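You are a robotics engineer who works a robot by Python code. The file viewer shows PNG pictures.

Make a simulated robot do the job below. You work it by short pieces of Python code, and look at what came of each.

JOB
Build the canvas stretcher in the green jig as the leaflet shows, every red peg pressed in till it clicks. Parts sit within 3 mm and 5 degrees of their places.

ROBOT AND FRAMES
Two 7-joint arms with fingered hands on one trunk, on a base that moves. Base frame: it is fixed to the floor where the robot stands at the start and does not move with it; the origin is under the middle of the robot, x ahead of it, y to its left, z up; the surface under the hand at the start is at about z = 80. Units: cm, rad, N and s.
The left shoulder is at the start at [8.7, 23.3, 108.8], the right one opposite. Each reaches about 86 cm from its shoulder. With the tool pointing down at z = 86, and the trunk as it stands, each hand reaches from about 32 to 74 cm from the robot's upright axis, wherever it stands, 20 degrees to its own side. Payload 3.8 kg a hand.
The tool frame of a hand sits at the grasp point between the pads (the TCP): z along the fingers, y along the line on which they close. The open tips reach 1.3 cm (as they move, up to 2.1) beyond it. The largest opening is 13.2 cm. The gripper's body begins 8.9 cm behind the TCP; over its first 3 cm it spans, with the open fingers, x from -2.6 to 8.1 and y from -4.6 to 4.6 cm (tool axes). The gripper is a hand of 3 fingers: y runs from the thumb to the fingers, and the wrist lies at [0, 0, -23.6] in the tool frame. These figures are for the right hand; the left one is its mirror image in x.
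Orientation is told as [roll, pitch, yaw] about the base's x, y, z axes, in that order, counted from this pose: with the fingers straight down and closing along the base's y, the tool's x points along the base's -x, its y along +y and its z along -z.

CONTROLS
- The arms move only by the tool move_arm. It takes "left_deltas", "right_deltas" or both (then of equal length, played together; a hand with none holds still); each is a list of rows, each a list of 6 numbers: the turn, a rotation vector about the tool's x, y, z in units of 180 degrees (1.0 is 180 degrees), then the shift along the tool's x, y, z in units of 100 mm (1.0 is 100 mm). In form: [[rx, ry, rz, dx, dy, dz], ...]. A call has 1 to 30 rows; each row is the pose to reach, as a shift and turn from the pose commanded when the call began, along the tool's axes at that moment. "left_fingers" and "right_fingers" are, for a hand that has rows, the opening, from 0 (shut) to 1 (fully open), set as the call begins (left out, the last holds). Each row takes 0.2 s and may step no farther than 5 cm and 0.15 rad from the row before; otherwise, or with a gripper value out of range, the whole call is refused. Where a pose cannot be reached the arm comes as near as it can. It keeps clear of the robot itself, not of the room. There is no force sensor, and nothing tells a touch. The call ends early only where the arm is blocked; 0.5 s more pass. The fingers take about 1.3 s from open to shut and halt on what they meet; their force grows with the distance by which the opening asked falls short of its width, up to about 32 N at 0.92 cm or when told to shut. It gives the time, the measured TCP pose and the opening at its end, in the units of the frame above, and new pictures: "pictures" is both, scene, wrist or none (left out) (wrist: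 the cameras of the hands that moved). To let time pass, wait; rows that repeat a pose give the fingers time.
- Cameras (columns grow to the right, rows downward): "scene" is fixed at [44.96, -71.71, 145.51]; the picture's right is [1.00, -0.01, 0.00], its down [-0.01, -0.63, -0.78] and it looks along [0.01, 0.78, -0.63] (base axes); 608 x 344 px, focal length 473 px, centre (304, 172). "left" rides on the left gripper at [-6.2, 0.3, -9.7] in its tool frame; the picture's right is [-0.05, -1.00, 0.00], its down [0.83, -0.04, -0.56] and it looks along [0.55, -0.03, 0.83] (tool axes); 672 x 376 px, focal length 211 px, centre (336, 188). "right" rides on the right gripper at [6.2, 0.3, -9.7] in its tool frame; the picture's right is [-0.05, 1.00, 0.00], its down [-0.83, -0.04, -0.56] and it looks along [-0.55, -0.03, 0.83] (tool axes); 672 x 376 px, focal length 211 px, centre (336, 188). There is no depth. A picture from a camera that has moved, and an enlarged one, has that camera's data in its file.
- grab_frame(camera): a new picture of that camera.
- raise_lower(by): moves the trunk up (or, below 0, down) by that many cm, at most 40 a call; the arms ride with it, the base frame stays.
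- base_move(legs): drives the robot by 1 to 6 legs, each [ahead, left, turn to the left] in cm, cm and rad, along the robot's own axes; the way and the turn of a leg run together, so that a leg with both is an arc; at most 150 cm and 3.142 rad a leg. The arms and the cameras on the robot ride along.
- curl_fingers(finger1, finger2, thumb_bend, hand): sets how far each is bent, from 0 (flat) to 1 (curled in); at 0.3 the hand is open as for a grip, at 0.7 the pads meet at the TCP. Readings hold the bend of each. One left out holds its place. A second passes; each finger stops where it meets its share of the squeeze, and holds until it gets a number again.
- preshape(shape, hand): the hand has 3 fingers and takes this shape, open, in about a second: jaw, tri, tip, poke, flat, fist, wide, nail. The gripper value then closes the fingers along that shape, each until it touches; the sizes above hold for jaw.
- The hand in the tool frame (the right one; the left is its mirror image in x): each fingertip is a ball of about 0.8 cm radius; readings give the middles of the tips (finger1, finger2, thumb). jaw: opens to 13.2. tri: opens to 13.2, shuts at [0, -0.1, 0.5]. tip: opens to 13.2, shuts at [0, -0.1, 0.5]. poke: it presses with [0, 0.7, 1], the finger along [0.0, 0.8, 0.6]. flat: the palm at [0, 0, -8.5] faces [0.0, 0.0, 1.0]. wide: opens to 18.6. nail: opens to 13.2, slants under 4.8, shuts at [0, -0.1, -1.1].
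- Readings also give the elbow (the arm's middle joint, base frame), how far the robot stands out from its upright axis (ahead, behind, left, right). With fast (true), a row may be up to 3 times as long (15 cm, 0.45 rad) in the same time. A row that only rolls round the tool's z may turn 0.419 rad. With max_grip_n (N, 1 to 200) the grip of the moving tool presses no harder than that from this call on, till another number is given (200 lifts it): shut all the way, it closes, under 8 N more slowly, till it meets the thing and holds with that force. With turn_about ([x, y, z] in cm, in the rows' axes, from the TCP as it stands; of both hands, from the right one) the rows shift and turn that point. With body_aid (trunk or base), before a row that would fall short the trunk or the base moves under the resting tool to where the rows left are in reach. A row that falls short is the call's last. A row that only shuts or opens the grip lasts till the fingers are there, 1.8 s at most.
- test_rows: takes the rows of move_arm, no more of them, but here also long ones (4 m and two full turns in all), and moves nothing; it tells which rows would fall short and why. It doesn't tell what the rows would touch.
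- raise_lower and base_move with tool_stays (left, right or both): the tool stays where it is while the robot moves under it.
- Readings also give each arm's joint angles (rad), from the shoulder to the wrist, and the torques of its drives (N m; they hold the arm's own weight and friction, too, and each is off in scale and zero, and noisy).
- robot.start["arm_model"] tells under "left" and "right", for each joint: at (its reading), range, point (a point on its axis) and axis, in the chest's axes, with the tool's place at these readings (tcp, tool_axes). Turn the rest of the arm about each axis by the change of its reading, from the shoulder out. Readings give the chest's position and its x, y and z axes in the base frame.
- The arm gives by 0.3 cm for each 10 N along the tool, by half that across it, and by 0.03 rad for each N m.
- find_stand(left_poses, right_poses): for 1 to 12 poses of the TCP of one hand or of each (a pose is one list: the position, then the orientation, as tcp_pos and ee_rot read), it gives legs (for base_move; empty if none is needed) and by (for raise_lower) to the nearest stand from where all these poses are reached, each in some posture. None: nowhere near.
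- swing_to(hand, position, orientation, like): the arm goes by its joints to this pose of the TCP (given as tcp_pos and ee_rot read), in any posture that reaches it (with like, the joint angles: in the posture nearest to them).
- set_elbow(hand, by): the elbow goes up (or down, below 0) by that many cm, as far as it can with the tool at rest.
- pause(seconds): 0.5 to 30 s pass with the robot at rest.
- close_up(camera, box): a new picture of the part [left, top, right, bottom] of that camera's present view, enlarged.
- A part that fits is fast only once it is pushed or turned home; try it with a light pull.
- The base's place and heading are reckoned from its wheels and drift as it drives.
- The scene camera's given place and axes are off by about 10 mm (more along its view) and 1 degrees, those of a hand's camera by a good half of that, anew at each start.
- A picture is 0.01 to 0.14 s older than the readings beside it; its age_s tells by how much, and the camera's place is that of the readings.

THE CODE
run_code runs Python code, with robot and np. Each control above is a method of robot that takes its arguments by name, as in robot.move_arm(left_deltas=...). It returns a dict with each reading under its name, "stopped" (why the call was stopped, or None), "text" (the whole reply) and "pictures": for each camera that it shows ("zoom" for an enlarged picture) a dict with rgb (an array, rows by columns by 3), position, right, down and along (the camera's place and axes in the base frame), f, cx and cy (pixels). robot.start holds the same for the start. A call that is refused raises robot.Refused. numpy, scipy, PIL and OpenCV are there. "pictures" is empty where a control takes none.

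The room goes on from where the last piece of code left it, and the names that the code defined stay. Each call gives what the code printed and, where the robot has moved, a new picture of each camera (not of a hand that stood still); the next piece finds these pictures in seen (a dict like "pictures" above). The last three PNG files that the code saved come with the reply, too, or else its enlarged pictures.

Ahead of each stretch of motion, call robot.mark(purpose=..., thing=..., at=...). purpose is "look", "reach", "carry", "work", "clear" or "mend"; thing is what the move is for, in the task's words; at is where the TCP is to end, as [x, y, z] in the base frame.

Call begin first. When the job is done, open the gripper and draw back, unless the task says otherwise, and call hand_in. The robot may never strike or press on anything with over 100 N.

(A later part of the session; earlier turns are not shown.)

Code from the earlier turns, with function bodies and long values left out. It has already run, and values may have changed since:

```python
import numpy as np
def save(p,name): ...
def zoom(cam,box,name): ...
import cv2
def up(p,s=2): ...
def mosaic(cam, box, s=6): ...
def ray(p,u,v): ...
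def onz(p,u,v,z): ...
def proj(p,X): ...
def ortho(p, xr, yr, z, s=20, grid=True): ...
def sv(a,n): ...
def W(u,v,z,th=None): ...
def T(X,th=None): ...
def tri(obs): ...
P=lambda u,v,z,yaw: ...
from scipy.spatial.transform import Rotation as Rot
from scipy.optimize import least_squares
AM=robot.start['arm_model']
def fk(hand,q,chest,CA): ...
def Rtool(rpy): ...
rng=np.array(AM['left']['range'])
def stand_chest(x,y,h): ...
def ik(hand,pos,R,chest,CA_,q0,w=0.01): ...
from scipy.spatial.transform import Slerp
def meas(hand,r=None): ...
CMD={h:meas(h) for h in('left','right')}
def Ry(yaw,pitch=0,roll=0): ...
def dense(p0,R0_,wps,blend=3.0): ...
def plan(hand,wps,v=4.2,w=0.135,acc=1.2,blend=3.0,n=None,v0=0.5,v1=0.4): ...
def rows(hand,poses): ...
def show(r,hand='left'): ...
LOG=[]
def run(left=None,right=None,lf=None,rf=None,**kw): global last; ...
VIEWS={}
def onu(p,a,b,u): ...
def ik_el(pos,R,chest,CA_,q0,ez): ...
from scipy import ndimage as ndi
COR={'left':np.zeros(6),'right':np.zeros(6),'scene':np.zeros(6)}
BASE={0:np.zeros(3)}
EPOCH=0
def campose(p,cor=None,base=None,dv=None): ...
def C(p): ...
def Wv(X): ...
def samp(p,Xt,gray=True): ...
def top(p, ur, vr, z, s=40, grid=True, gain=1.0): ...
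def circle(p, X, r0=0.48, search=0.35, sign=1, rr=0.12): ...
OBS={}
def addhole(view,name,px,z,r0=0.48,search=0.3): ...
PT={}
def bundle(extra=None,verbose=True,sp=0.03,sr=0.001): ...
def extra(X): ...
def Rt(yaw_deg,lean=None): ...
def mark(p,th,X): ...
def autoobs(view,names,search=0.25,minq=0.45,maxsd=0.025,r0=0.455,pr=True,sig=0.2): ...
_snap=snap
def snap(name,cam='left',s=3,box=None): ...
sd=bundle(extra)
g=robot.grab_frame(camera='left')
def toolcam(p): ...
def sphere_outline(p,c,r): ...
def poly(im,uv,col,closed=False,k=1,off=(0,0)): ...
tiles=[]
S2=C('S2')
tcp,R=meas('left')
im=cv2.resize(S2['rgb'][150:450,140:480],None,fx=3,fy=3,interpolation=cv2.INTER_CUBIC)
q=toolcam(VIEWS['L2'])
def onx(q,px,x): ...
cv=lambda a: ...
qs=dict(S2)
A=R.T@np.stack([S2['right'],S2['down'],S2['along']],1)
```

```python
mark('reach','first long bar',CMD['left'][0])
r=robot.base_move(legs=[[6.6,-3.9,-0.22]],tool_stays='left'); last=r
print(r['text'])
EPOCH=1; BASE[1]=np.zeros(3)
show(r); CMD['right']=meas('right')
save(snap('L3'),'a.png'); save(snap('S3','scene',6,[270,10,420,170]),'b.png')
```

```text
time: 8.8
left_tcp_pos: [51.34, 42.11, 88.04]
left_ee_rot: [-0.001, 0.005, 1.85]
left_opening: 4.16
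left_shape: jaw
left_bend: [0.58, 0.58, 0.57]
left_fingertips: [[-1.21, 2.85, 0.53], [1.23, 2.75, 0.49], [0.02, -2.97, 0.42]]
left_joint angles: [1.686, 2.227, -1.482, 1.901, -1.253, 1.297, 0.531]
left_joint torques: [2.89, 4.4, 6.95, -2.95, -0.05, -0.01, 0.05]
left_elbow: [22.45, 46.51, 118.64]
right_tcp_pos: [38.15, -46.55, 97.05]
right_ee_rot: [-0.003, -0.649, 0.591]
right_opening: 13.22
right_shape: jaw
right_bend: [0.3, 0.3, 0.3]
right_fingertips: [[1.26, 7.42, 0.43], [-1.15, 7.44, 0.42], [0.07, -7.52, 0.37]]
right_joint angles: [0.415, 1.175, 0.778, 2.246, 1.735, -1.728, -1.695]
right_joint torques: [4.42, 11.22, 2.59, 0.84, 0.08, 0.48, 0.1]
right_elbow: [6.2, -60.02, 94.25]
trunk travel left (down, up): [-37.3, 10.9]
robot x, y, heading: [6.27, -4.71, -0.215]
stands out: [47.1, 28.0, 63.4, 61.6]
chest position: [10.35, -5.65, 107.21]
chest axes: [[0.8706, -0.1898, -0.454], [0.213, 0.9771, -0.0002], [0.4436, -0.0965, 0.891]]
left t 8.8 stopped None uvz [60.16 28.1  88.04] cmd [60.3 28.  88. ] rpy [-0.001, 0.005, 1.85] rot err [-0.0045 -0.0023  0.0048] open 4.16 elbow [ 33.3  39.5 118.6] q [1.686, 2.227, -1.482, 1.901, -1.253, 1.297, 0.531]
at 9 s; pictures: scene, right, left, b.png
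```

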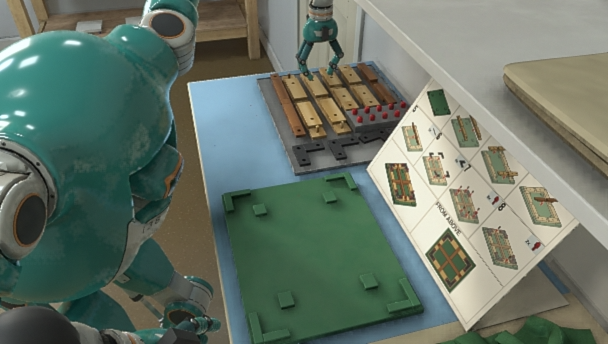

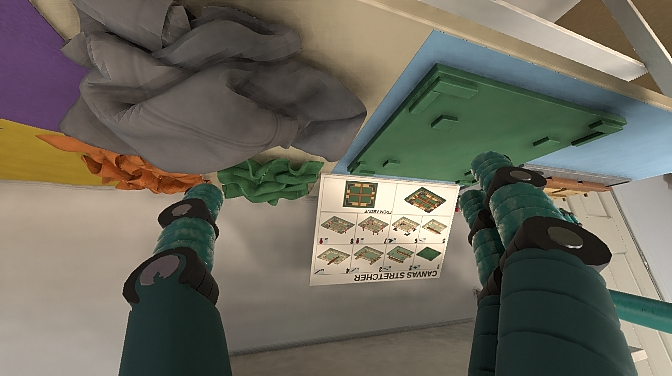

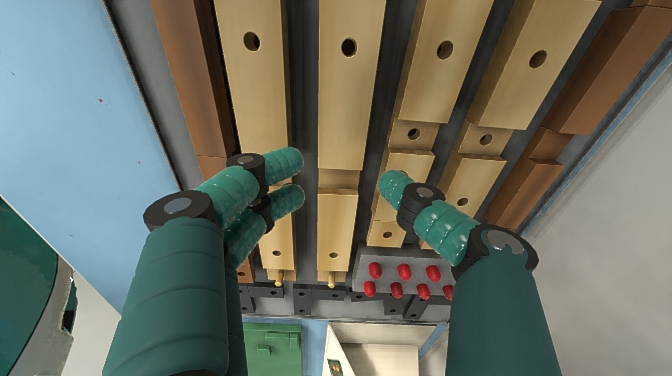

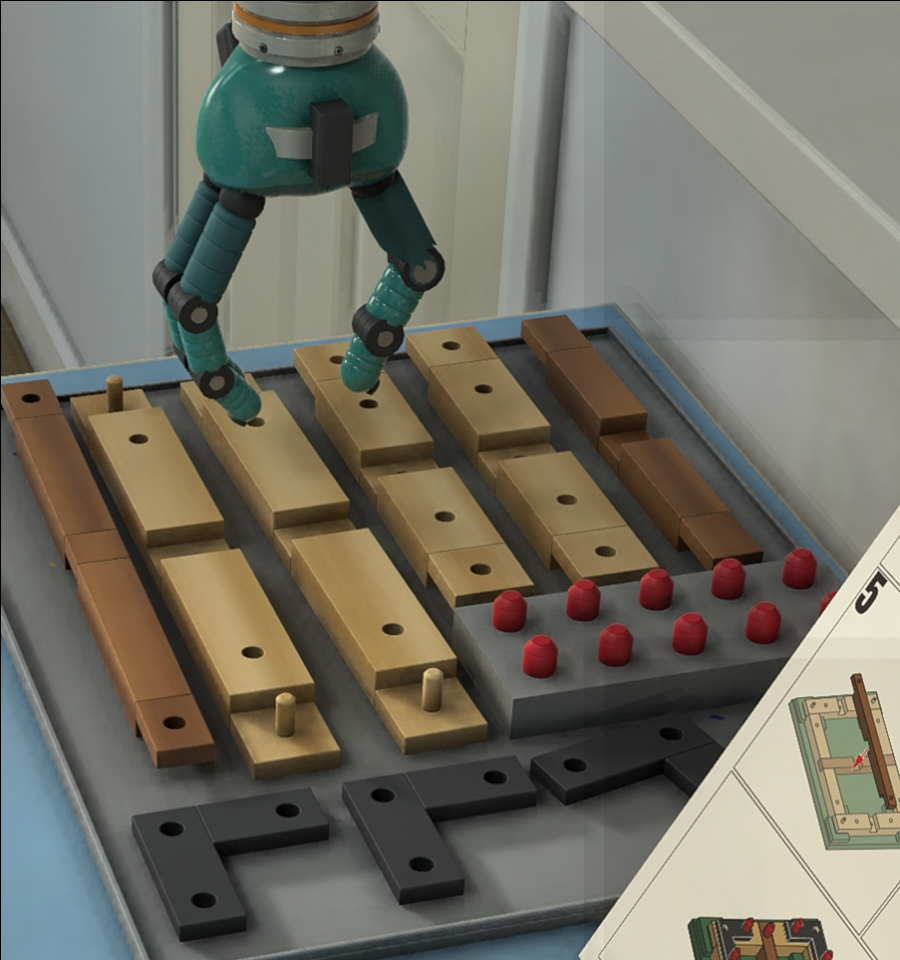

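```python
autoobs('L3',[n for v,n in OBS if v=='L2'],search=0.5,pr=False)
sd=bundle(extra)
for n in ('lb1_L','lb2_L','lb2_R','sb1_M','p1a','p4b'): print(n,PT[n].round(2),sd[n].round(2))
def tipview():
    tiles=[]
    for v in('L1','L3'):
        q=toolcam(VIEWS[v]); print(q['position'].round(2)); row=[]
        for c in q['tips']:
            uv=proj(q,c); x0,y0=int(uv[0])-100,int(uv[1])-100
            im=cv2.resize(q['rgb'][y0:y0+200,x0:x0+200],None,fx=2,fy=2,interpolation=cv2.INTER_CUBIC)
            poly(im,sphere_outline(q,c,0.8),(255,0,0),k=2,off=(x0,y0)); row.append(im)
        tiles.append(np.hstack(row))
    sv(np.vstack(tiles),'a.png')
    S=C('S3'); tcp,R=VIEWS['L3']['tcp'],VIEWS['L3']['R']
    im=cv2.resize(S['rgb'][150:450,140:480],None,fx=3,fy=3,interpolation=cv2.INTER_CUBIC)
    for c in VIEWS['L3']['tips']: poly(im,sphere_outline(S,tcp+R@c,0.8),(255,0,0),k=3,off=(140,150))
    sv(im,'b.png')
tipview()
```

```text
left [-2.579e-01  1.900e-03 -3.631e-01 -4.700e-03 -2.500e-03  1.000e-04] sd [0.0582 0.1708 0.2486 0.0008 0.0013 0.0017]
right [-0.1142 -0.4727  0.3544 -0.0069 -0.0009 -0.0011] sd [0.1007 0.1811 0.2533 0.0013 0.0016 0.0019]
scene [-2.2660e-01 -1.0945e+00 -3.1730e-01 -4.3000e-03  6.2000e-03  9.0000e-04] sd [0.24   0.2501 0.2909 0.0005 0.0017 0.0014]
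{0: array([-0.00220544, -0.04564706,  0.00093563]), 1: array([0., 0., 0.])}
S1 22 rms 0.05 worst lb2_L [-0.2 -0.1] [0.]
L1 19 rms 0.06 worst lb2_L [-0.2  0.1] [-0.0046 -0.0034 -0.0065  0.0002 -0.0008  0.0012]
L0 1 rms 0.0 worst lbr_L [-0. -0.] [ 0.0019  0.0009  0.0007  0.0001 -0.0001 -0.0001]
R0 13 rms 0.03 worst sb1_L [-0.1  0.1] [-0.0009 -0.0006 -0.0028 -0.     -0.0001  0.    ]
L2 18 rms 0.05 worst lb2_L [ 0.1 -0.2] [ 0.0037  0.003  -0.0628 -0.0004  0.0005 -0.0012]
L3 18 rms 0.05 worst sb2_M [ 0.1 -0.1] [ 0.0003 -0.0007  0.095   0.      0.0002  0.0001]
lb1_L [54.48 34.26 82.93] [0.06 0.06 0.3 ]
lb2_L [60.16 34.42 82.94] [0.06 0.06 0.3 ]
lb2_R [60.64 15.47 82.93] [0.06 0.07 0.3 ]
sb1_M [65.85 29.25 82.02] [0.06 0.07 0.3 ]
p1a [48.35  0.84 81.94] [0.08 0.08 0.3 ]
p4b [78.77  5.48 81.94] [0.09 0.1  0.3 ]
[-6.45  0.47 -9.92]
[-6.4   0.55 -9.81]
at 9 s; pictures: a.png, b.png
```

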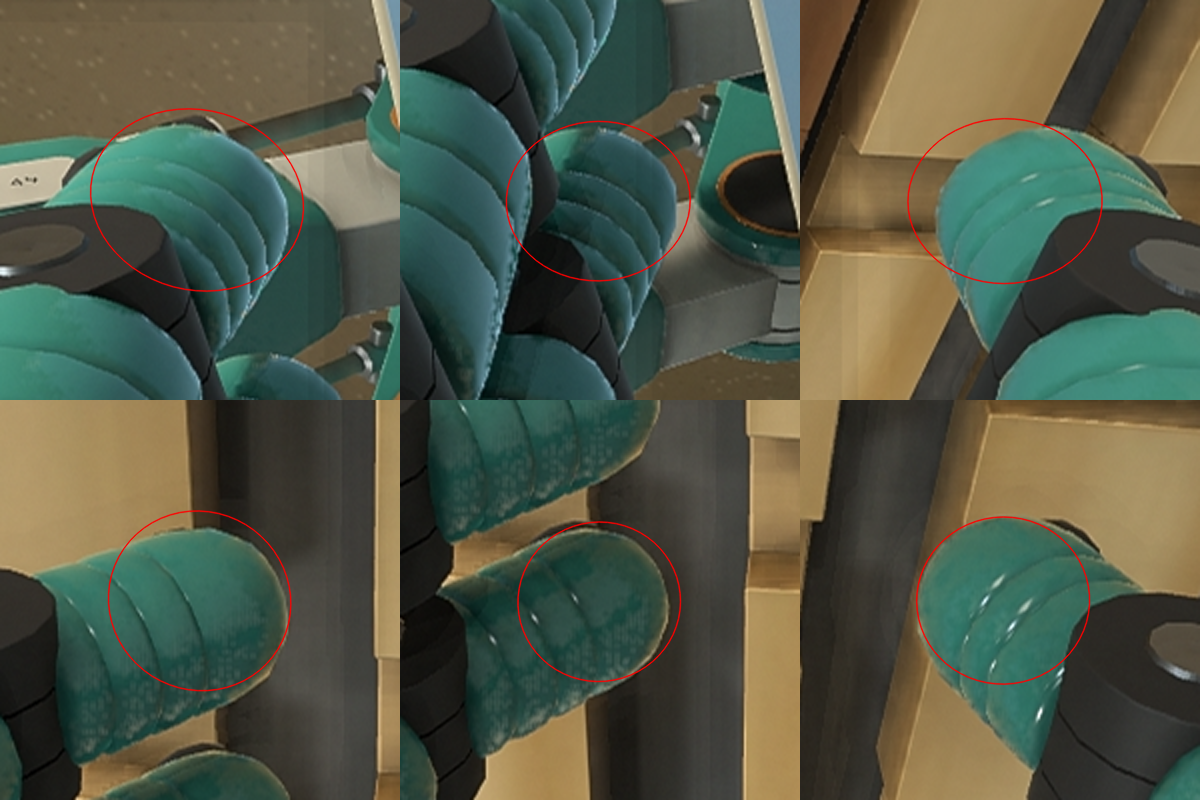

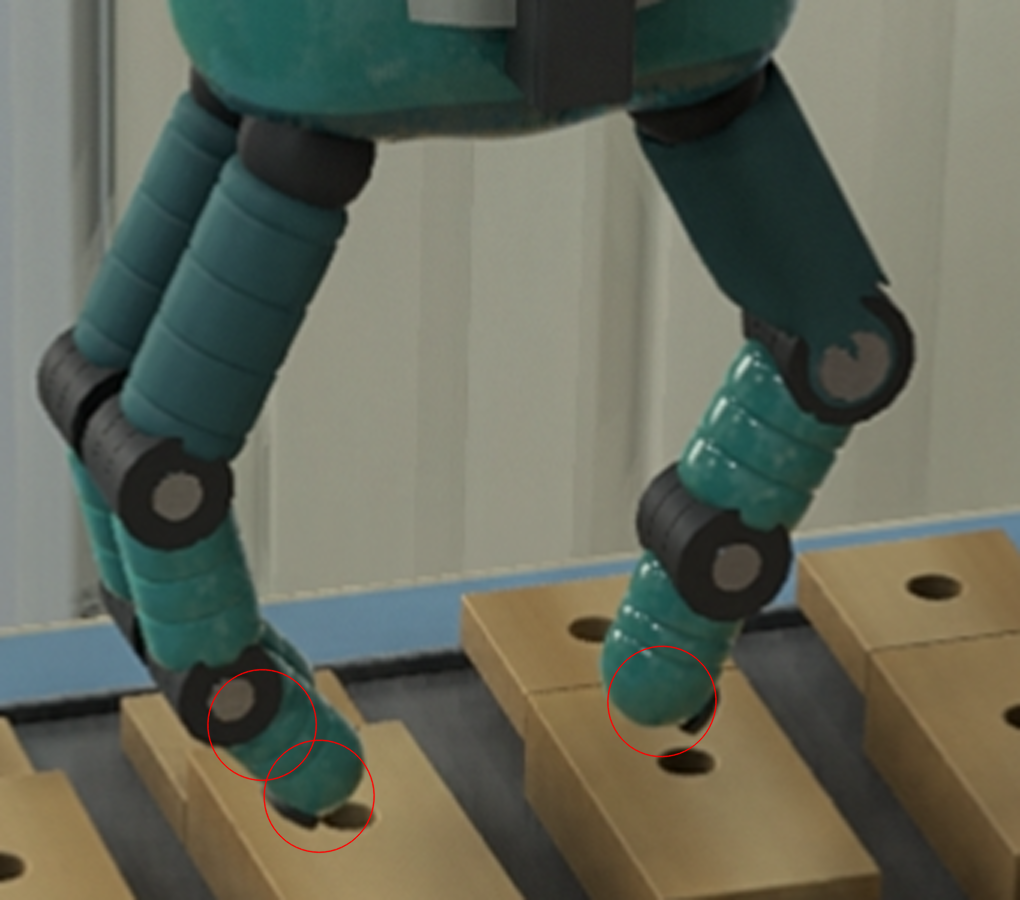

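```python
for v,p in VIEWS.items():
    if p['cam']=='left':
        A=p['R'].T@np.stack([p['right'],p['down'],p['along']],1)
        print(v,(p['R'].T@(p['position']-p['tcp'])).round(3),A.T.round(4).tolist(),p.get('age_s'))
print({k:v for k,v in seen['left'].items() if k!='rgb'}, VIEWS['L3']['position'])
def tipedge(view,c0,angs,rmax):
    im=VIEWS[view]['rgb'].astype(np.float32); m=ndi.gaussian_filter((im[...,1]-im[...,0])/(im[...,1]+im[...,0]+20),0.7)
    out=[]
    for a in np.radians(angs):
        rs=np.arange(rmax*0.3,rmax,0.25); x=c0[0]+rs*np.cos(a); y=c0[1]-rs*np.sin(a)
        J=ndi.map_coordinates(m,[y-.5,x-.5],order=1); k=np.argmax(J<0.06)
        out.append((x[k],y[k]))
    return np.array(out)
SIL=[]
for v,i,angs in[('L1',0,range(-30,70,10)),('L1',1,range(-30,70,10)),('L1',2,range(100,200,10)),('L3',0,range(-40,90,10)),('L3',1,range(-40,70,10)),('L3',2,range(90,200,10))]:
    q=toolcam(VIEWS[v]); c=proj(q,q['tips'][i])+[0,6]
    SIL.append((v,v,i,tipedge(v,c,list(angs),65)))
SIL.append(('S3','L3',1,tipedge('S3',(140+312/3,150+770/3),list(range(-60,50,10)),26)))
SIL.append(('S3','L3',2,tipedge('S3',(140+655/3,150+675/3),list(range(160,290,10)),26)))
for v,vt,i,e in SIL:
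    p=C(v); hv=VIEWS[vt]; q=toolcam(hv) if v==vt else p; c=hv['tips'][i] if v==vt else hv['tcp']+hv['R']@hv['tips'][i]
    print(v,i,[round(float(np.linalg.norm(np.cross(c-ray(q,*a)[0],ray(q,*a)[1]))),2) for a in e])
```

```text
L0 [-6.289  0.356 -9.807] [[-0.0532, -0.9985, -0.0015], [0.8285, -0.0433, -0.5583], [0.5573, -0.031, 0.8297]] 0.035
L1 [-6.266  0.204 -9.621] [[-0.0525, -0.9987, -0.0006], [0.8288, -0.0432, -0.5579], [0.557, -0.0297, 0.83]] 0.042
L2 [-6.224  0.289 -9.648] [[-0.0541, -0.9986, -0.0002], [0.8303, -0.0449, -0.5555], [0.5546, -0.03, 0.8315]] 0.044
L3 [-6.216  0.286 -9.511] [[-0.0511, -0.9986, -0.0001], [0.8312, -0.0426, -0.5544], [0.5536, -0.0283, 0.8323]] 0.04
{'position': array([49.33, 48.05, 97.52]), 'right': array([9.459e-01, 3.243e-01, 8.000e-04]), 'down': array([ 0.2687, -0.7848,  0.5586]), 'along': array([ 0.1817, -0.5281, -0.8295]), 'f': 211.3, 'cx': 336.0, 'cy': 188.0, 'age_s': 0.04} [49.33 48.05 97.52]
L1 0 [0.37, 0.35, 0.33, 0.99, 0.82, 0.73, 0.66, 0.63, 0.83, 0.63]
L1 1 [0.77, 0.74, 0.72, 0.69, 0.68, 0.68, 0.67, 0.67, 0.85, 0.68]
L1 2 [0.57, 0.55, 0.52, 0.52, 0.5, 0.5, 0.52, 0.52, 0.56, 0.59]
L3 0 [0.79, 0.78, 0.78, 0.76, 0.73, 0.71, 0.69, 0.67, 0.66, 0.69, 0.68, 0.68, 0.67]
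L3 1 [0.7, 0.66, 0.65, 0.65, 0.63, 0.63, 0.64, 0.64, 0.63, 0.62, 0.62]
L3 2 [0.79, 0.78, 0.78, 0.77, 0.76, 0.75, 0.76, 0.77, 0.77, 0.79, 0.79]
S3 1 [0.25, 0.32, 0.38, 0.46, 0.54, 0.62, 0.71, 0.8, 0.88, 0.96, 1.03]
S3 2 [1.13, 1.07, 0.98, 0.9, 0.83, 0.75, 0.67, 0.6, 0.52, 0.47, 0.41, 0.36, 0.31]
at 9 s; pictures: none, as the robot has not moved
```

```python
def orth(A):
    U,_,Vt=np.linalg.svd(A);return U@Vt
MOUNT={'left':(np.array([-6.25,0.28,-9.65]),orth(np.array([[-0.0527,-0.9986,-0.0005],[0.8297,-0.0435,-0.5565],[0.5556,-0.0298,0.8309]]).T))}
MOUNT['right']=(MOUNT['left'][0]*[-1,1,1],orth(np.array([[-0.0527,0.9986,0.0005],[-0.8297,-0.0435,-0.5565],[-0.5556,-0.0298,0.8309]]).T))
def campose(p,cor=None,base=None,dv=None):
    c=COR[p['cam']] if cor is None else cor
    if p['cam']=='scene':
        if 'A0' not in p: p['A0']=orth(np.stack([p['right'],p['down'],p['along']],1).astype(float)); p['o0']=np.array(p['position'])
        A=p['A0']; return p['o0']+A@c[:3],A@Rot.from_rotvec(c[3:]).as_matrix()
    o,A=MOUNT[p['cam']]; o=o+A@c[:3]; A=A@Rot.from_rotvec(c[3:]).as_matrix()
    t,R=toolpose(p,base,dv)
    return t+R@o,R@A
def toolpose(p,base=None,dv=None):
    b=BASE[p['ep']] if base is None else base
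    dv=p.get('dv',np.zeros(6)) if dv is None else dv
    Q=Rot.from_rotvec([0,0,b[2]]).as_matrix()
    return Q@(p['tcp']+dv[:3])+[b[0],b[1],0],Q@Rot.from_rotvec(dv[3:]).as_matrix()@p['R']
TIPOBS=[]
for v,vt,i,e in SIL[1:]:
    hv=VIEWS[vt]; q=toolcam(hv) if v==vt else C(v); c=hv['tips'][i] if v==vt else hv['tcp']+hv['R']@hv['tips'][i]
    D=np.linalg.norm(c-q['position']); ds=np.array([ray(q,*a)[1] for a in e])
    s=least_squares(lambda a:np.linalg.norm(np.cross(ds,ray(q,*a)[1]),axis=1)*D-0.76,proj(q,c),loss='cauchy',f_scale=0.02)
    print(v,i,(s.x-proj(q,c)).round(1),np.median(abs(s.fun)).round(3)); TIPOBS.append((v,vt,i,s.x,0.06*q['f']/D))
def bundle(extra=None,verbose=True,sp=0.05,sr=0.0015):
    names=sorted({n for v,n in OBS}); views=sorted({v for v,n in OBS if VIEWS[v]['cam']!='scene'})
    for n in names:
        if n not in PT:
            ob=[(C(v),*OBS[(v,m)][0]) for v,m in OBS if m==n]
            PT[n]=T(tri(ob)[0]) if len(ob)>1 else T(onz(*ob[0],82.5))
    eps=[e for e in sorted(BASE) if e!=max(BASE)]
    cams=['left','right','scene']
    x0=np.concatenate([COR[c] for c in cams]+[BASE[e] for e in eps]+[VIEWS[v].get('dv',np.zeros(6)) for v in views]+[PT[n] for n in names])
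    o1=18;o2=o1+3*len(eps);o3=o2+6*len(views)
    byv={}
    for (v,n),(uv,sg) in OBS.items(): byv.setdefault(v,[]).append((names.index(n),uv,sg))
    byv={v:(np.array([a[0] for a in l]),np.array([a[1] for a in l]),np.array([a[2] for a in l])) for v,l in byv.items()}
    def par(x,v):
        p=VIEWS[v]; ci=cams.index(p['cam'])
        return x[6*ci:6*ci+6],(x[o1+3*eps.index(p['ep']):][:3] if p['ep'] in eps else np.zeros(3)),(x[o2+6*views.index(v):][:6] if v in views else np.zeros(6))
    def pr(x,v,XW):
        p=VIEWS[v]; o,A=campose(p,*par(x,v)); Y=(XW-o)@A
        return np.stack([p['cx']+p['f']*Y[...,0]/Y[...,2],p['cy']+p['f']*Y[...,1]/Y[...,2]],-1)
    def f(x,parts=False):
        X=x[o3:].reshape(-1,3); XW=Wv(X); out=[]; d={}
        for v,(idx,uv,sg) in byv.items():
            e=pr(x,v,XW[idx])-uv; out.append((e/sg[:,None]).ravel()); d[v]=(idx,e)
        te=[]
        for v,vt,i,uv,sg in TIPOBS:
            t,R=toolpose(VIEWS[vt],*par(x,vt)[1:]); te.append((pr(x,v,t+R@VIEWS[vt]['tips'][i])-uv)/sg)
        if parts: return d,te
        out+=te+[x[0:3]/.4,x[3:6]/.008,x[6:9]/.4,x[9:12]/.008,x[12:15]/[.8,.8,1.5],x[15:18]/.015]
        out.append((x[o1:o2].reshape(-1,3)/[1,1,.03]).ravel()); out.append((x[o2:o3].reshape(-1,6)/([sp]*3+[sr]*3)).ravel())
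        out.append((X[:,2]-82.3)/5)
        if extra: out.append(extra(dict(zip(names,X))))
        return np.concatenate(out)
    s=least_squares(f,x0,x_scale='jac',loss='soft_l1',f_scale=2.0,max_nfev=30); x=s.x
    for i,c in enumerate(cams): COR[c]=x[6*i:6*i+6].copy()
    for i,e in enumerate(eps): BASE[e]=x[o1+3*i:][:3].copy()
    for i,v in enumerate(views): VIEWS[v]['dv']=x[o2+6*i:][:6].copy()
    for n,X in zip(names,x[o3:].reshape(-1,3)): PT[n]=X.copy()
    sd=np.sqrt(np.diag(np.linalg.inv(s.jac.T@s.jac)))
    if verbose:
        for i,c in enumerate(cams): print(c,COR[c].round(4),'sd',sd[6*i:6*i+6].round(4))
        print(BASE); d,te=f(x,True); print('tips',np.round(te,1).tolist())
        for v,(idx,e) in d.items():
            k=np.hypot(*e.T).argmax(); print(v,len(idx),'rms',np.sqrt((e**2).mean()).round(2),'worst',names[idx[k]],e[k].round(1),VIEWS[v].get('dv',np.zeros(1)).round(4))
    return dict(zip(names,sd[o3:].reshape(-1,3)))
np.set_printoptions(suppress=True,linewidth=160)
sd=bundle(extra)
for n in ('lb1_L','lb2_L','lb2_R','sb1_M','p1a','p4b'): print(n,PT[n].round(2),sd[n].round(2))
tipview()
```

```text
L1 1 [-8.1  3.5] 0.01
L1 2 [9.9 6.8] 0.005
L3 0 [-1.7  8.1] 0.009
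L3 1 [-6.5  6.4] 0.008
L3 2 [2.3 3. ] 0.012
S3 1 [ -3.2 -12.4] 0.004
S3 2 [-2.7 -9.9] 0.013
left [-0.2397 -0.099   0.0215 -0.0036 -0.0024 -0.0005] sd [0.0335 0.0292 0.0426 0.0011 0.0016 0.0018]
right [-0.5079 -0.4905  0.3649 -0.0048 -0.0009 -0.0012] sd [0.14   0.1047 0.1097 0.0017 0.002  0.0023]
scene [ 0.0616 -0.568  -0.8682 -0.0043  0.0047 -0.0004] sd [0.2869 0.1162 0.3423 0.0005 0.002  0.0016]
{0: array([ 0.08639302, -0.13477663,  0.00286313]), 1: array([0., 0., 0.])}
tips [[-1.6, 1.0], [0.7, -0.2], [-1.3, -1.5], [0.5, 0.0], [0.7, 0.9], [1.0, 2.2], [0.4, 0.7]]
S1 22 rms 0.05 worst lb2_L [-0.2 -0.1] [0.]
L1 19 rms 0.06 worst lb2_L [-0.2  0.1] [-0.0367  0.0121  0.0558 -0.0021 -0.0022  0.0007]
L0 1 rms 0.01 worst lbr_L [ 0. -0.] [ 0.0219 -0.0002  0.0012  0.     -0.0006 -0.0006]
R0 13 rms 0.03 worst sb1_L [-0.1  0. ] [-0.0029 -0.0066 -0.008  -0.     -0.0002  0.0001]
L2 18 rms 0.05 worst lb2_L [ 0.1 -0.2] [ 0.0164 -0.0056 -0.0293 -0.0003  0.0007 -0.0003]
L3 18 rms 0.05 worst sb2_M [ 0.1 -0.1] [-0.0005 -0.0002 -0.0154  0.0015  0.0009 -0.    ]
lb1_L [54.49 34.14 82.51] [0.06 0.06 0.06]
lb2_L [60.21 34.32 82.51] [0.06 0.06 0.06]
lb2_R [60.72 15.26 82.51] [0.06 0.07 0.06]
sb1_M [65.94 29.13 81.59] [0.06 0.06 0.06]
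p1a [48.4   0.53 81.5 ] [0.09 0.1  0.06]
p4b [78.98  5.25 81.51] [0.1  0.1  0.06]
[-6.31  0.52 -9.58]
[-6.31  0.52 -9.58]
at 9 s; pictures: a.png, b.png
```

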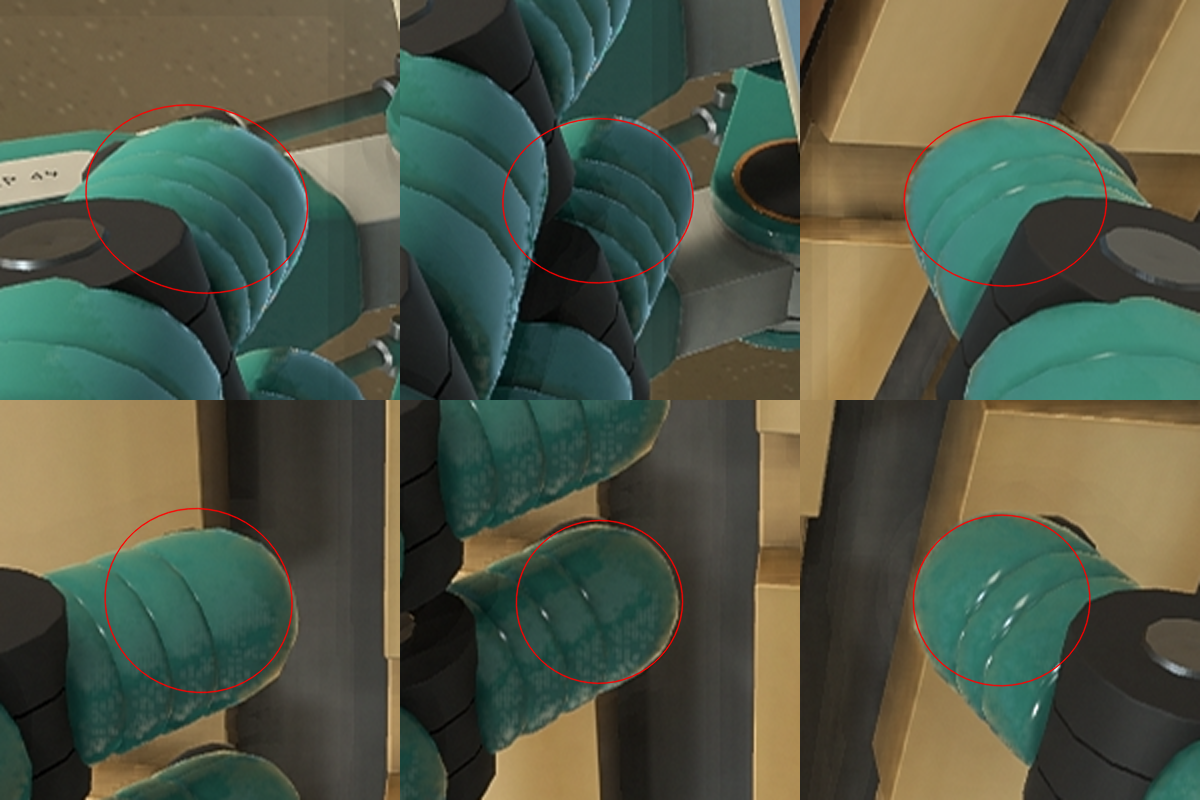

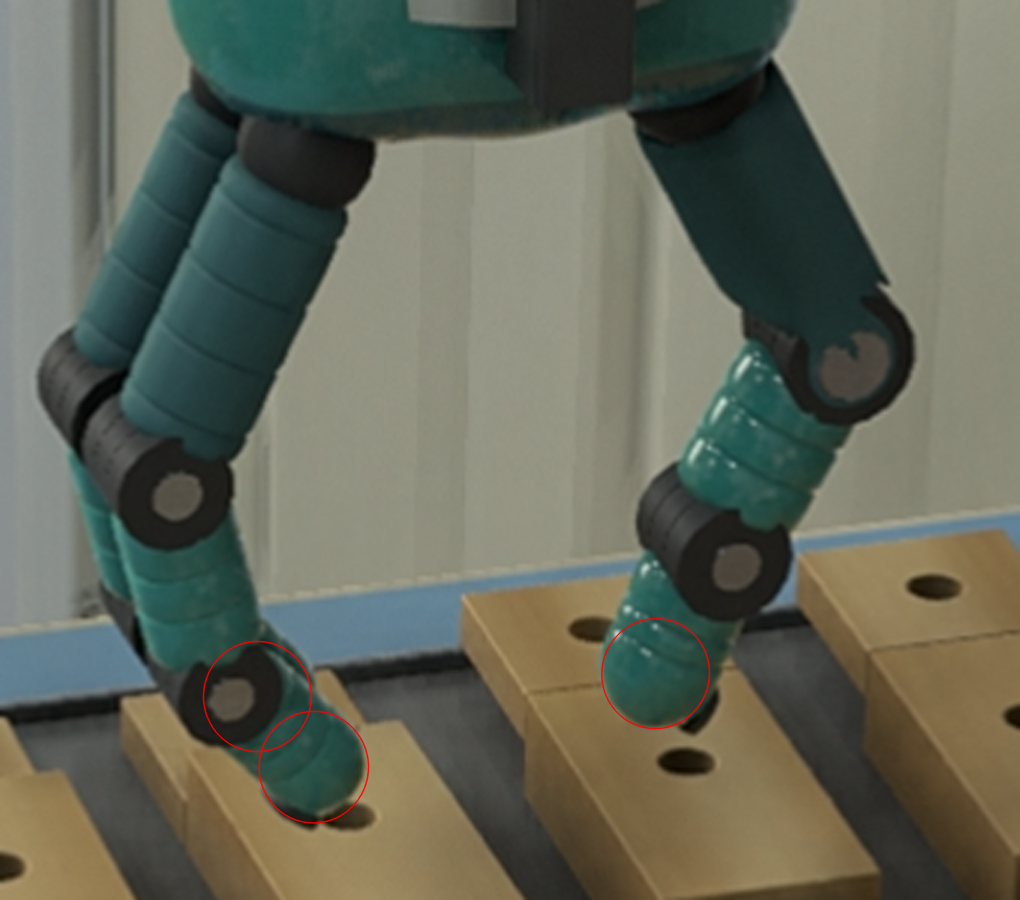

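```python
snap('SJ','scene',6,[210,160,440,344])
for n,a,b in [('blk FL',(519,142),(799,563)),('blk FR',(676,478),(448,649)),('blk NR',(342,555),(277,445))]:
    X,e=tri([(C('SJ'),(a[0]/4+200-210)*6,a[1]/4*6),(C('R0'),b[0]+240,b[1]+30)]);print(n,T(X).round(2),e)
sv(top(C('SJ'),(28,58),(-44,-5),82.3,30,gain=1.6),'a.png')
sv(top(C('R0'),(28,58),(-44,-5),82.3,30,gain=1.6),'b.png')
```

```text
blk FL [ 49.78 -13.49  82.35] [array([-5.3,  5.2]), array([2.1, 4.1])]
blk FR [ 49.74 -35.31  82.36] [array([-5.3,  4.2]), array([1.5, 2.8])]
blk NR [ 35.4  -35.38  82.48] [array([-1.2,  0.5]), array([0.4, 0.7])]
at 9 s; pictures: a.png, b.png
```

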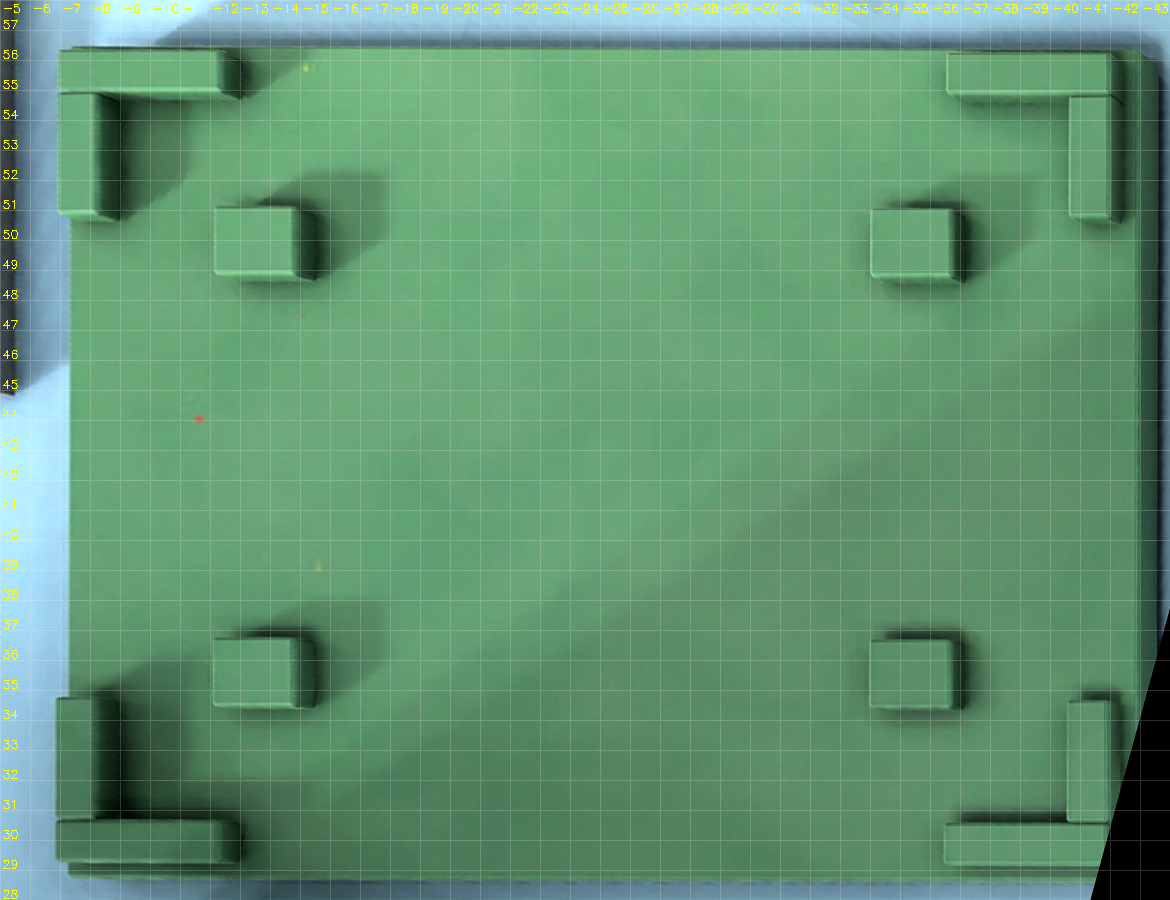

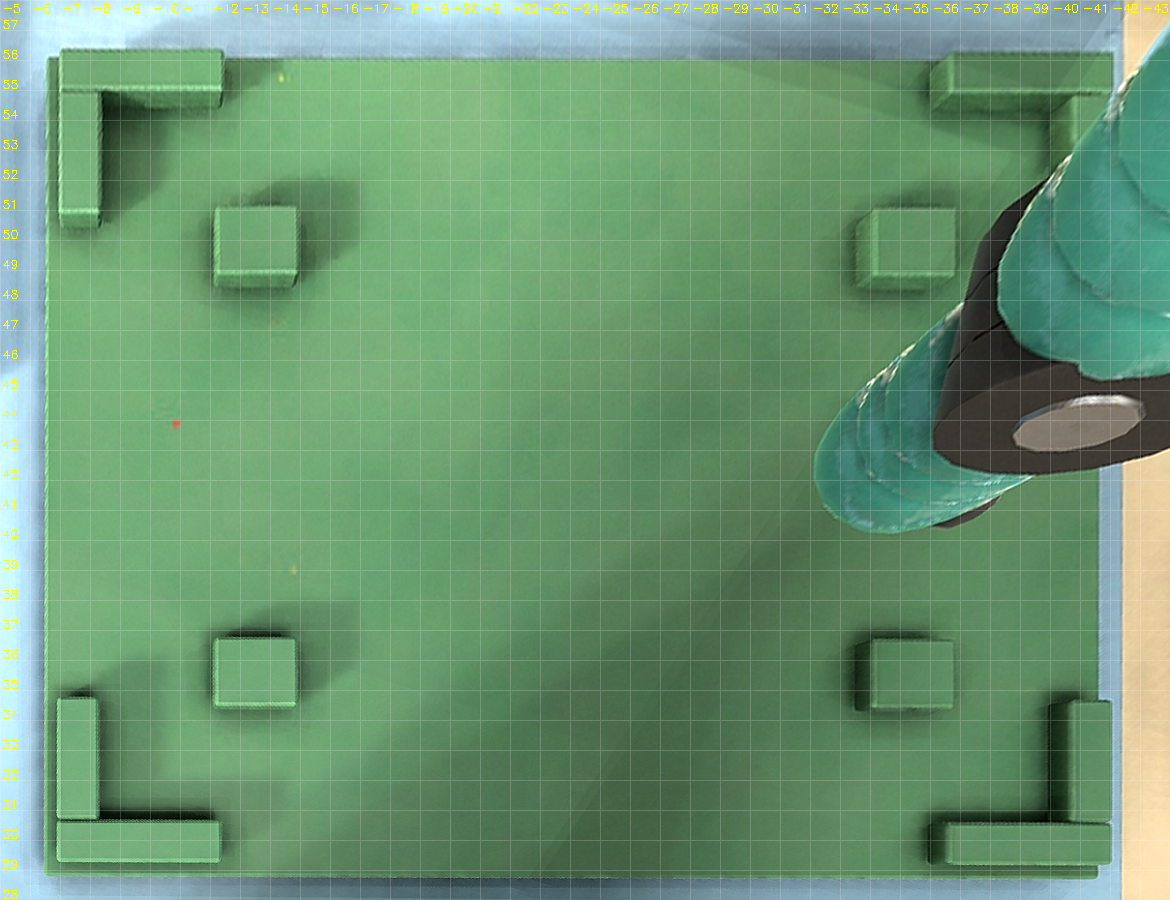

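```python
def comp(p,R,k=1.0):
    # command that should give the measured pose (p,R), if the present tracking error lasts
    pm,Rm=meas('left'); pc,Rc=CMD['left']
    e=Rot.from_matrix(Rm@Rc.T).as_rotvec()*k
    return np.array(p)-k*(pm-pc),Rot.from_rotvec(-e).as_matrix()@R
tgt=W(60.38,29.1,84.1)
mark('reach','first long bar',W(60.38,29.1,82.45))
r=run(left=plan('left',[comp(tgt,Rt(91.54))],acc=0.8))
print(r['left_fingertips'])
snap('L4'); print(autoobs('L4',list(PT),pr=False))
save(VIEWS['L4'],'l4.png'); save(snap('S4','scene',6,[280,50,380,110]),'b.png')
def fitview(view,names=None):
    # pose of one hand view from known points
    p=VIEWS[view]; ns=[n for v,n in OBS if v==view and (names is None or n in names)]
    XW=Wv(np.array([PT[n] for n in ns])); uv=np.array([OBS[(view,n)][0] for n in ns])
    def f(dv):
        o,A=campose(p,dv=dv); Y=(XW-o)@A
        return np.r_[((np.stack([p['cx']+p['f']*Y[:,0]/Y[:,2],p['cy']+p['f']*Y[:,1]/Y[:,2]],1)-uv)/(0.1*p['f']/211.3)).ravel(),dv/([.05]*3+[.0015]*3)]
    s=least_squares(f,np.zeros(6),loss='soft_l1',f_scale=2); p['dv']=s.x
    t,R=toolpose(p); print(view,len(ns),'dv',s.x.round(4),'rms',np.sqrt(np.mean(s.fun[:-6]**2)).round(2),'tool',T(t).round(2))
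fitview('L4')
```

```text
left t 10.0 stopped None uvz [60.34 29.09 84.09] cmd [60.52 29.   84.06] rpy [0.0, 0.005, 1.85] rot err [-0.0093 -0.0037  0.0071] open 4.16 elbow [ 34.6  39.2 118.4] q [1.632, 2.197, -1.56, 1.888, -1.271, 1.168, 0.504]
[[-1.21, 2.85, 0.53], [1.23, 2.75, 0.49], [0.02, -2.97, 0.42]]
['lb1_L', 'lb1_R', 'lb2_L', 'lb2_R', 'p1b', 'p2a', 'p2b', 'p2c', 'p3a', 'p3b', 'p4a', 'sb1_L', 'sb1_M', 'sb1_R', 'sb1_RR', 'sb2_L', 'sb2_M']
L4 17 dv [-0.     -0.088   0.002   0.0014  0.0007 -0.0002] rms 0.81 tool [60.32 29.   84.09]
at 10 s; pictures: scene, left, b.png
```

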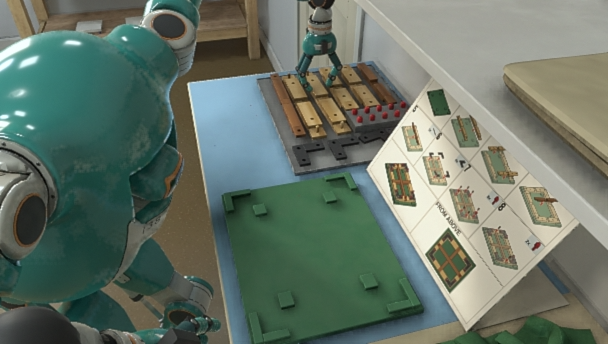

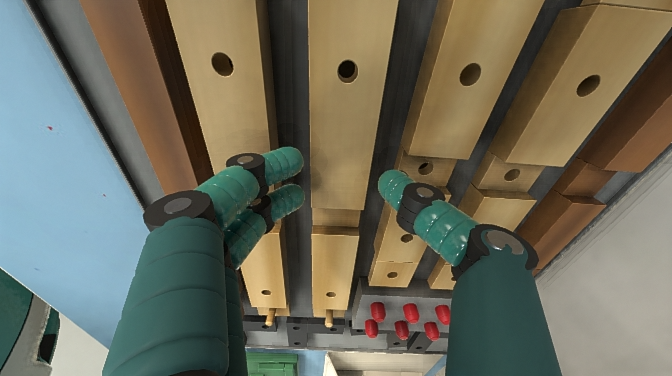

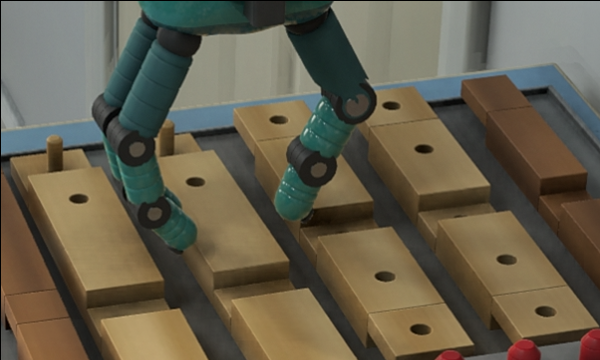

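```python
def shift(d,R=None):
    p,Rc=CMD['left']; return (p+W(*d),Rc if R is None else R)
r=run(left=plan('left',[shift((0.05,0.08,-1.62))],acc=0.4,v=0.8))
print(r['left_fingertips'])
r=run(left=[CMD['left']],lf=0,max_grip_n=25)
print(r['left_fingertips'])
snap('L5'); save(snap('S5','scene',6,[280,50,380,110]),'b.png')
got=autoobs('L5',list(PT))
```

```text
left t 11.0 stopped None uvz [60.24 29.25 82.47] cmd [60.57 29.08 82.44] rpy [0.0, 0.003, 1.85] rot err [-0.0074 -0.0032  0.0071] open 4.17 elbow [ 34.9  39.  118.5] q [1.609, 2.178, -1.588, 1.883, -1.278, 1.119, 0.504]
[[-1.21, 2.85, 0.53], [1.23, 2.75, 0.49], [0.02, -2.97, 0.42]]
left t 11.9 stopped None uvz [60.44 29.23 82.44] cmd [60.57 29.08 82.44] rpy [0.0, 0.003, 1.85] rot err [-0.0074 -0.0032  0.0071] open 3.23 elbow [ 34.9  39.  118.5] q [1.607, 2.178, -1.59, 1.883, -1.279, 1.114, 0.504]
[[-1.25, 2.4, 0.53], [1.15, 2.36, 0.44], [0.02, -2.29, 0.33]]
lb1_L [-0.103  0.049] 0.483 0.84 0.007 ok
lb1_R [ 0.001 -0.023] 0.466 0.92 0.008 ok
lb2_L [0.102 0.05 ] 0.466 1.26 0.008 ok
lb2_R [ 0.071 -0.11 ] 0.469 0.79 0.007 ok
lbr_R [-0.187  0.097] 0.514 0.01 0.031 --
p1a [-0.101 -0.207] 0.359 0.03 0.028 --
p1b [ 0.006 -0.077] 0.41 0.5 0.019 --
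p1c [0.193 0.151] 0.393 0.02 0.035 --
p2a [ 0.094 -0.058] 0.475 0.7 0.014 ok
p2b [ 0.168 -0.014] 0.42 0.61 0.035 --
p2c [ 0.094 -0.049] 0.474 0.83 0.016 ok
p3a [ 0.144 -0.061] 0.482 0.8 0.011 ok
p3b [ 0.066 -0.098] 0.419 0.21 0.019 --
p3c [0.218 0.071] 0.378 0.08 0.026 --
p4a [ 0.154 -0.07 ] 0.481 0.85 0.008 ok
p4b [-0.14   0.148] 0.446 0.0 0.037 --
p4c [-0.091  0.238] 0.377 0.06 0.019 --
sb1_L [0.125 0.048] 0.471 0.7 0.003 ok
sb1_M [0.126 0.021] 0.472 0.4 0.011 --
sb1_R [0.126 0.006] 0.474 0.9 0.005 ok
sb1_RR [ 0.125 -0.012] 0.469 0.84 0.007 ok
sb2_L [0.145 0.048] 0.469 0.77 0.004 ok
sb2_M [0.142 0.026] 0.473 0.6 0.004 ok
sb2_R [ 0.226 -0.152] 0.442 0.01 0.039 --
sb2_RR [-0.285  0.035] 0.412 -0.0 0.04 --
at 12 s; pictures: scene, left, b.png
```

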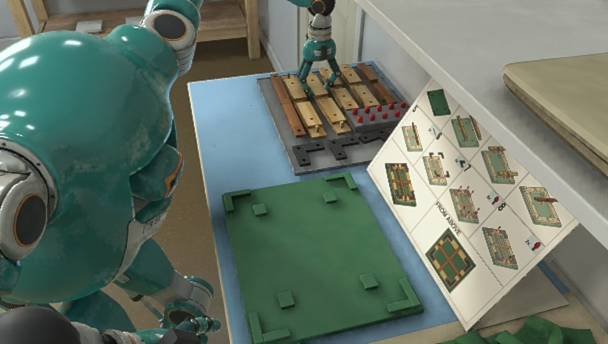

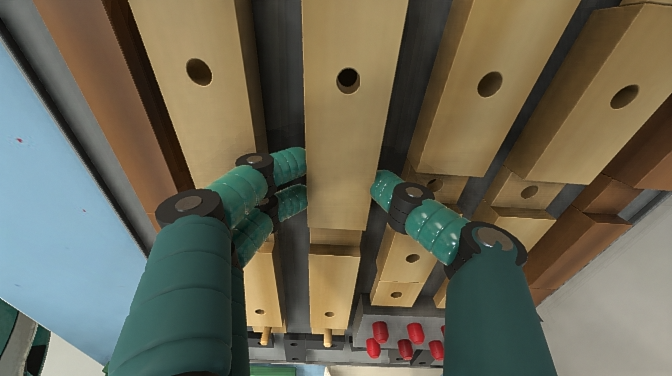

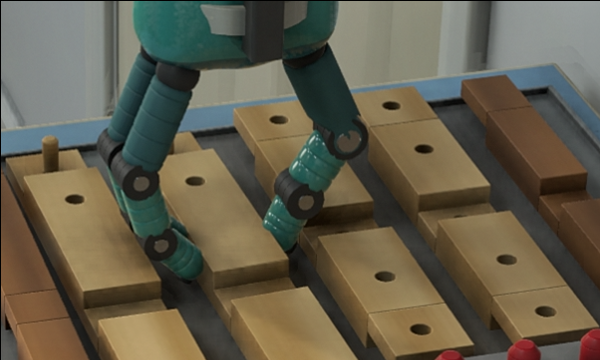

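```python
def jac(q,chest,CA_):
    m=AM['left']; R=np.eye(3); t=np.zeros(3); P=[];Ax=[]
    for i in range(7):
        p=np.array(m['point'][i]); a=np.array(m['axis'][i])/np.linalg.norm(m['axis'][i]); P.append(R@p+t); Ax.append(R@a)
        Ri=Rot.from_rotvec(a*(q[i]-m['at'][i])).as_matrix(); t=R@(p-Ri@p)+t; R=R@Ri
    tcp=R@np.array(m['tcp'])+t; A=R@np.array(m['tool_axes']).T
    J=np.array([np.r_[CA_@np.cross(a,tcp-p),CA_@a] for a,p in zip(Ax,P)]).T
    return chest+CA_@tcp,orth(CA_@A),J,chest+CA_@P[3]
def sim(q,poses,chest,CA_,wq=np.ones(7)):
    q=np.array(q,float); out=[]
    for p,R in poses:
        for it in range(12):
            a,b,J,el=jac(q,chest,CA_)
            e=np.r_[p-a,Rot.from_matrix(R@b.T).as_rotvec()*30]; J=J*np.r_[1,1,1,30,30,30][:,None]
            Wq=np.diag(wq); dq=Wq@J.T@np.linalg.solve(J@Wq@J.T+0.3*np.eye(6),e)
            q=np.clip(q+dq*min(1,0.05/ max(abs(dq).max(),1e-9)),rng[:,0],rng[:,1])
        out.append((q.copy(),el,np.linalg.norm(e)))
    return out
def line(a,b,n=15):
    sl=Slerp([0,1],Rot.from_matrix([a[1],b[1]])); return [(a[0]+(b[0]-a[0])*t,sl(t).as_matrix()) for t in np.linspace(0,1,n+1)[1:]]
rec=[robot.start]+[l[2] for l in LOG if l[0]=='left']
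for a,b in zip(rec[:-1],rec[1:]):
    if abs(a['robot x, y, heading'][2]-b['robot x, y, heading'][2])>.01: continue
    c_=np.array(b['chest position']);A_=orth(np.array(b['chest axes']).T)
    o=sim(a['left_joint angles'],line(meas('left',a),meas('left',b)),c_,A_)
    print(o[-1][0].round(3),T(o[-1][1]).round(1),'| real',b['left_joint angles'],T(b['left_elbow']).round(1))
CH=np.array(last['chest position']);CHA=orth(np.array(last['chest axes']).T)
path=plan('left',[(W(60.4,29.2,87.5),Rt(91.5)),(W(52,22,88),Rt(90)),(W(51,-8,87),Rt(90)),(W(53,-20.2,85),Rt(90))])
for (p,R),(q,el,e) in zip(path,sim(last['left_joint angles'],path,CH,CHA)): print(T(p).round(1),q.round(2),T(el).round(1),round(e,2))
```

```text
[ 1.917  2.288 -1.247  2.319 -1.137  1.586  0.753] [ 15.6  51.2 118.2] | real [1.941, 2.293, -1.272, 2.323, -1.145, 1.587, 0.75] [ 15.7  51.6 118.1]
[ 1.833  1.626 -1.369  1.637 -1.367  1.478  0.706] [ 35.5  44.4 113.9] | real [1.869, 1.627, -1.415, 1.634, -1.358, 1.466, 0.702] [ 35.3  44.2 114.2]
[ 1.615  2.185 -1.598  1.887 -1.28   1.115  0.501] [ 34.8  39.1 118.4] | real [1.609, 2.178, -1.588, 1.883, -1.278, 1.119, 0.504] [ 34.9  39.  118.5]
[ 1.608  2.18  -1.591  1.88  -1.277  1.115  0.5  ] [ 35.   39.1 118.4] | real [1.607, 2.178, -1.59, 1.883, -1.279, 1.114, 0.504] [ 34.9  39.  118.5]
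[60.5 29.1 83.5] [ 1.62  2.19 -1.56  1.88 -1.28  1.15  0.5 ] [ 34.8  39.1 118.5] 0.0
[60.4 29.1 85.7] [ 1.64  2.21 -1.52  1.88 -1.26  1.22  0.49] [ 34.   39.3 118.8] 0.0
[58.6 27.7 87.6] [ 1.66  2.27 -1.47  1.97 -1.26  1.27  0.55] [ 32.4  39.7 119.3] 0.0
[55.5 25.  87.8] [ 1.66  2.31 -1.45  2.13 -1.27  1.26  0.65] [ 31.   39.9 119.8] 0.0
[52.7 22.1 87.9] [ 1.67  2.34 -1.41  2.27 -1.29  1.26  0.77] [ 30.3  40.  120. ] 0.0
[51.9 18.2 87.9] [ 1.67  2.26 -1.35  2.34 -1.31  1.27  0.93] [ 32.5  39.6 119.5] 0.0
[51.7 14.1 87.7] [ 1.68  2.14 -1.3   2.37 -1.33  1.3   1.1 ] [ 36.   38.6 118.5] 0.0
[51.6 10.1 87.6] [ 1.7   2.01 -1.25  2.38 -1.35  1.35  1.26] [ 39.9  37.  117.2] 0.0
[51.5  6.  87.5] [ 1.73  1.85 -1.22  2.37 -1.38  1.39  1.41] [ 43.9  34.6 115.8] 0.0
[51.3  2.  87.3] [ 1.76  1.7  -1.2   2.34 -1.4   1.44  1.54] [ 47.5  31.4 114.3] 0.0
[51.2 -2.1 87.2] [ 1.8   1.54 -1.2   2.3  -1.42  1.48  1.64] [ 50.5  27.7 113. ] 0.0
[51.1 -6.2 87. ] [ 1.83  1.4  -1.21  2.23 -1.44  1.51  1.73] [ 52.8  23.7 112. ] 0.0
[ 51.4 -10.2  86.6] [ 1.86  1.26 -1.23  2.14 -1.47  1.53  1.77] [ 54.4  19.6 111.1] 0.0
[ 52.  -14.1  86. ] [ 1.88  1.13 -1.25  2.02 -1.5   1.54  1.78] [ 55.3  15.6 110.2] 0.0
[ 52.5 -17.2  85.5] [ 1.9   1.03 -1.27  1.92 -1.52  1.55  1.77] [ 55.6  12.5 109.7] 0.0
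[ 52.8 -19.3  85.2] [ 1.91  0.97 -1.28  1.85 -1.53  1.55  1.77] [ 55.7  10.5 109.3] 0.0
[ 53.  -20.2  85. ] [ 1.91  0.94 -1.28  1.81 -1.53  1.55  1.76] [ 55.7   9.6 109.2] 0.0
at 12 s; pictures: none, as the robot has not moved
```

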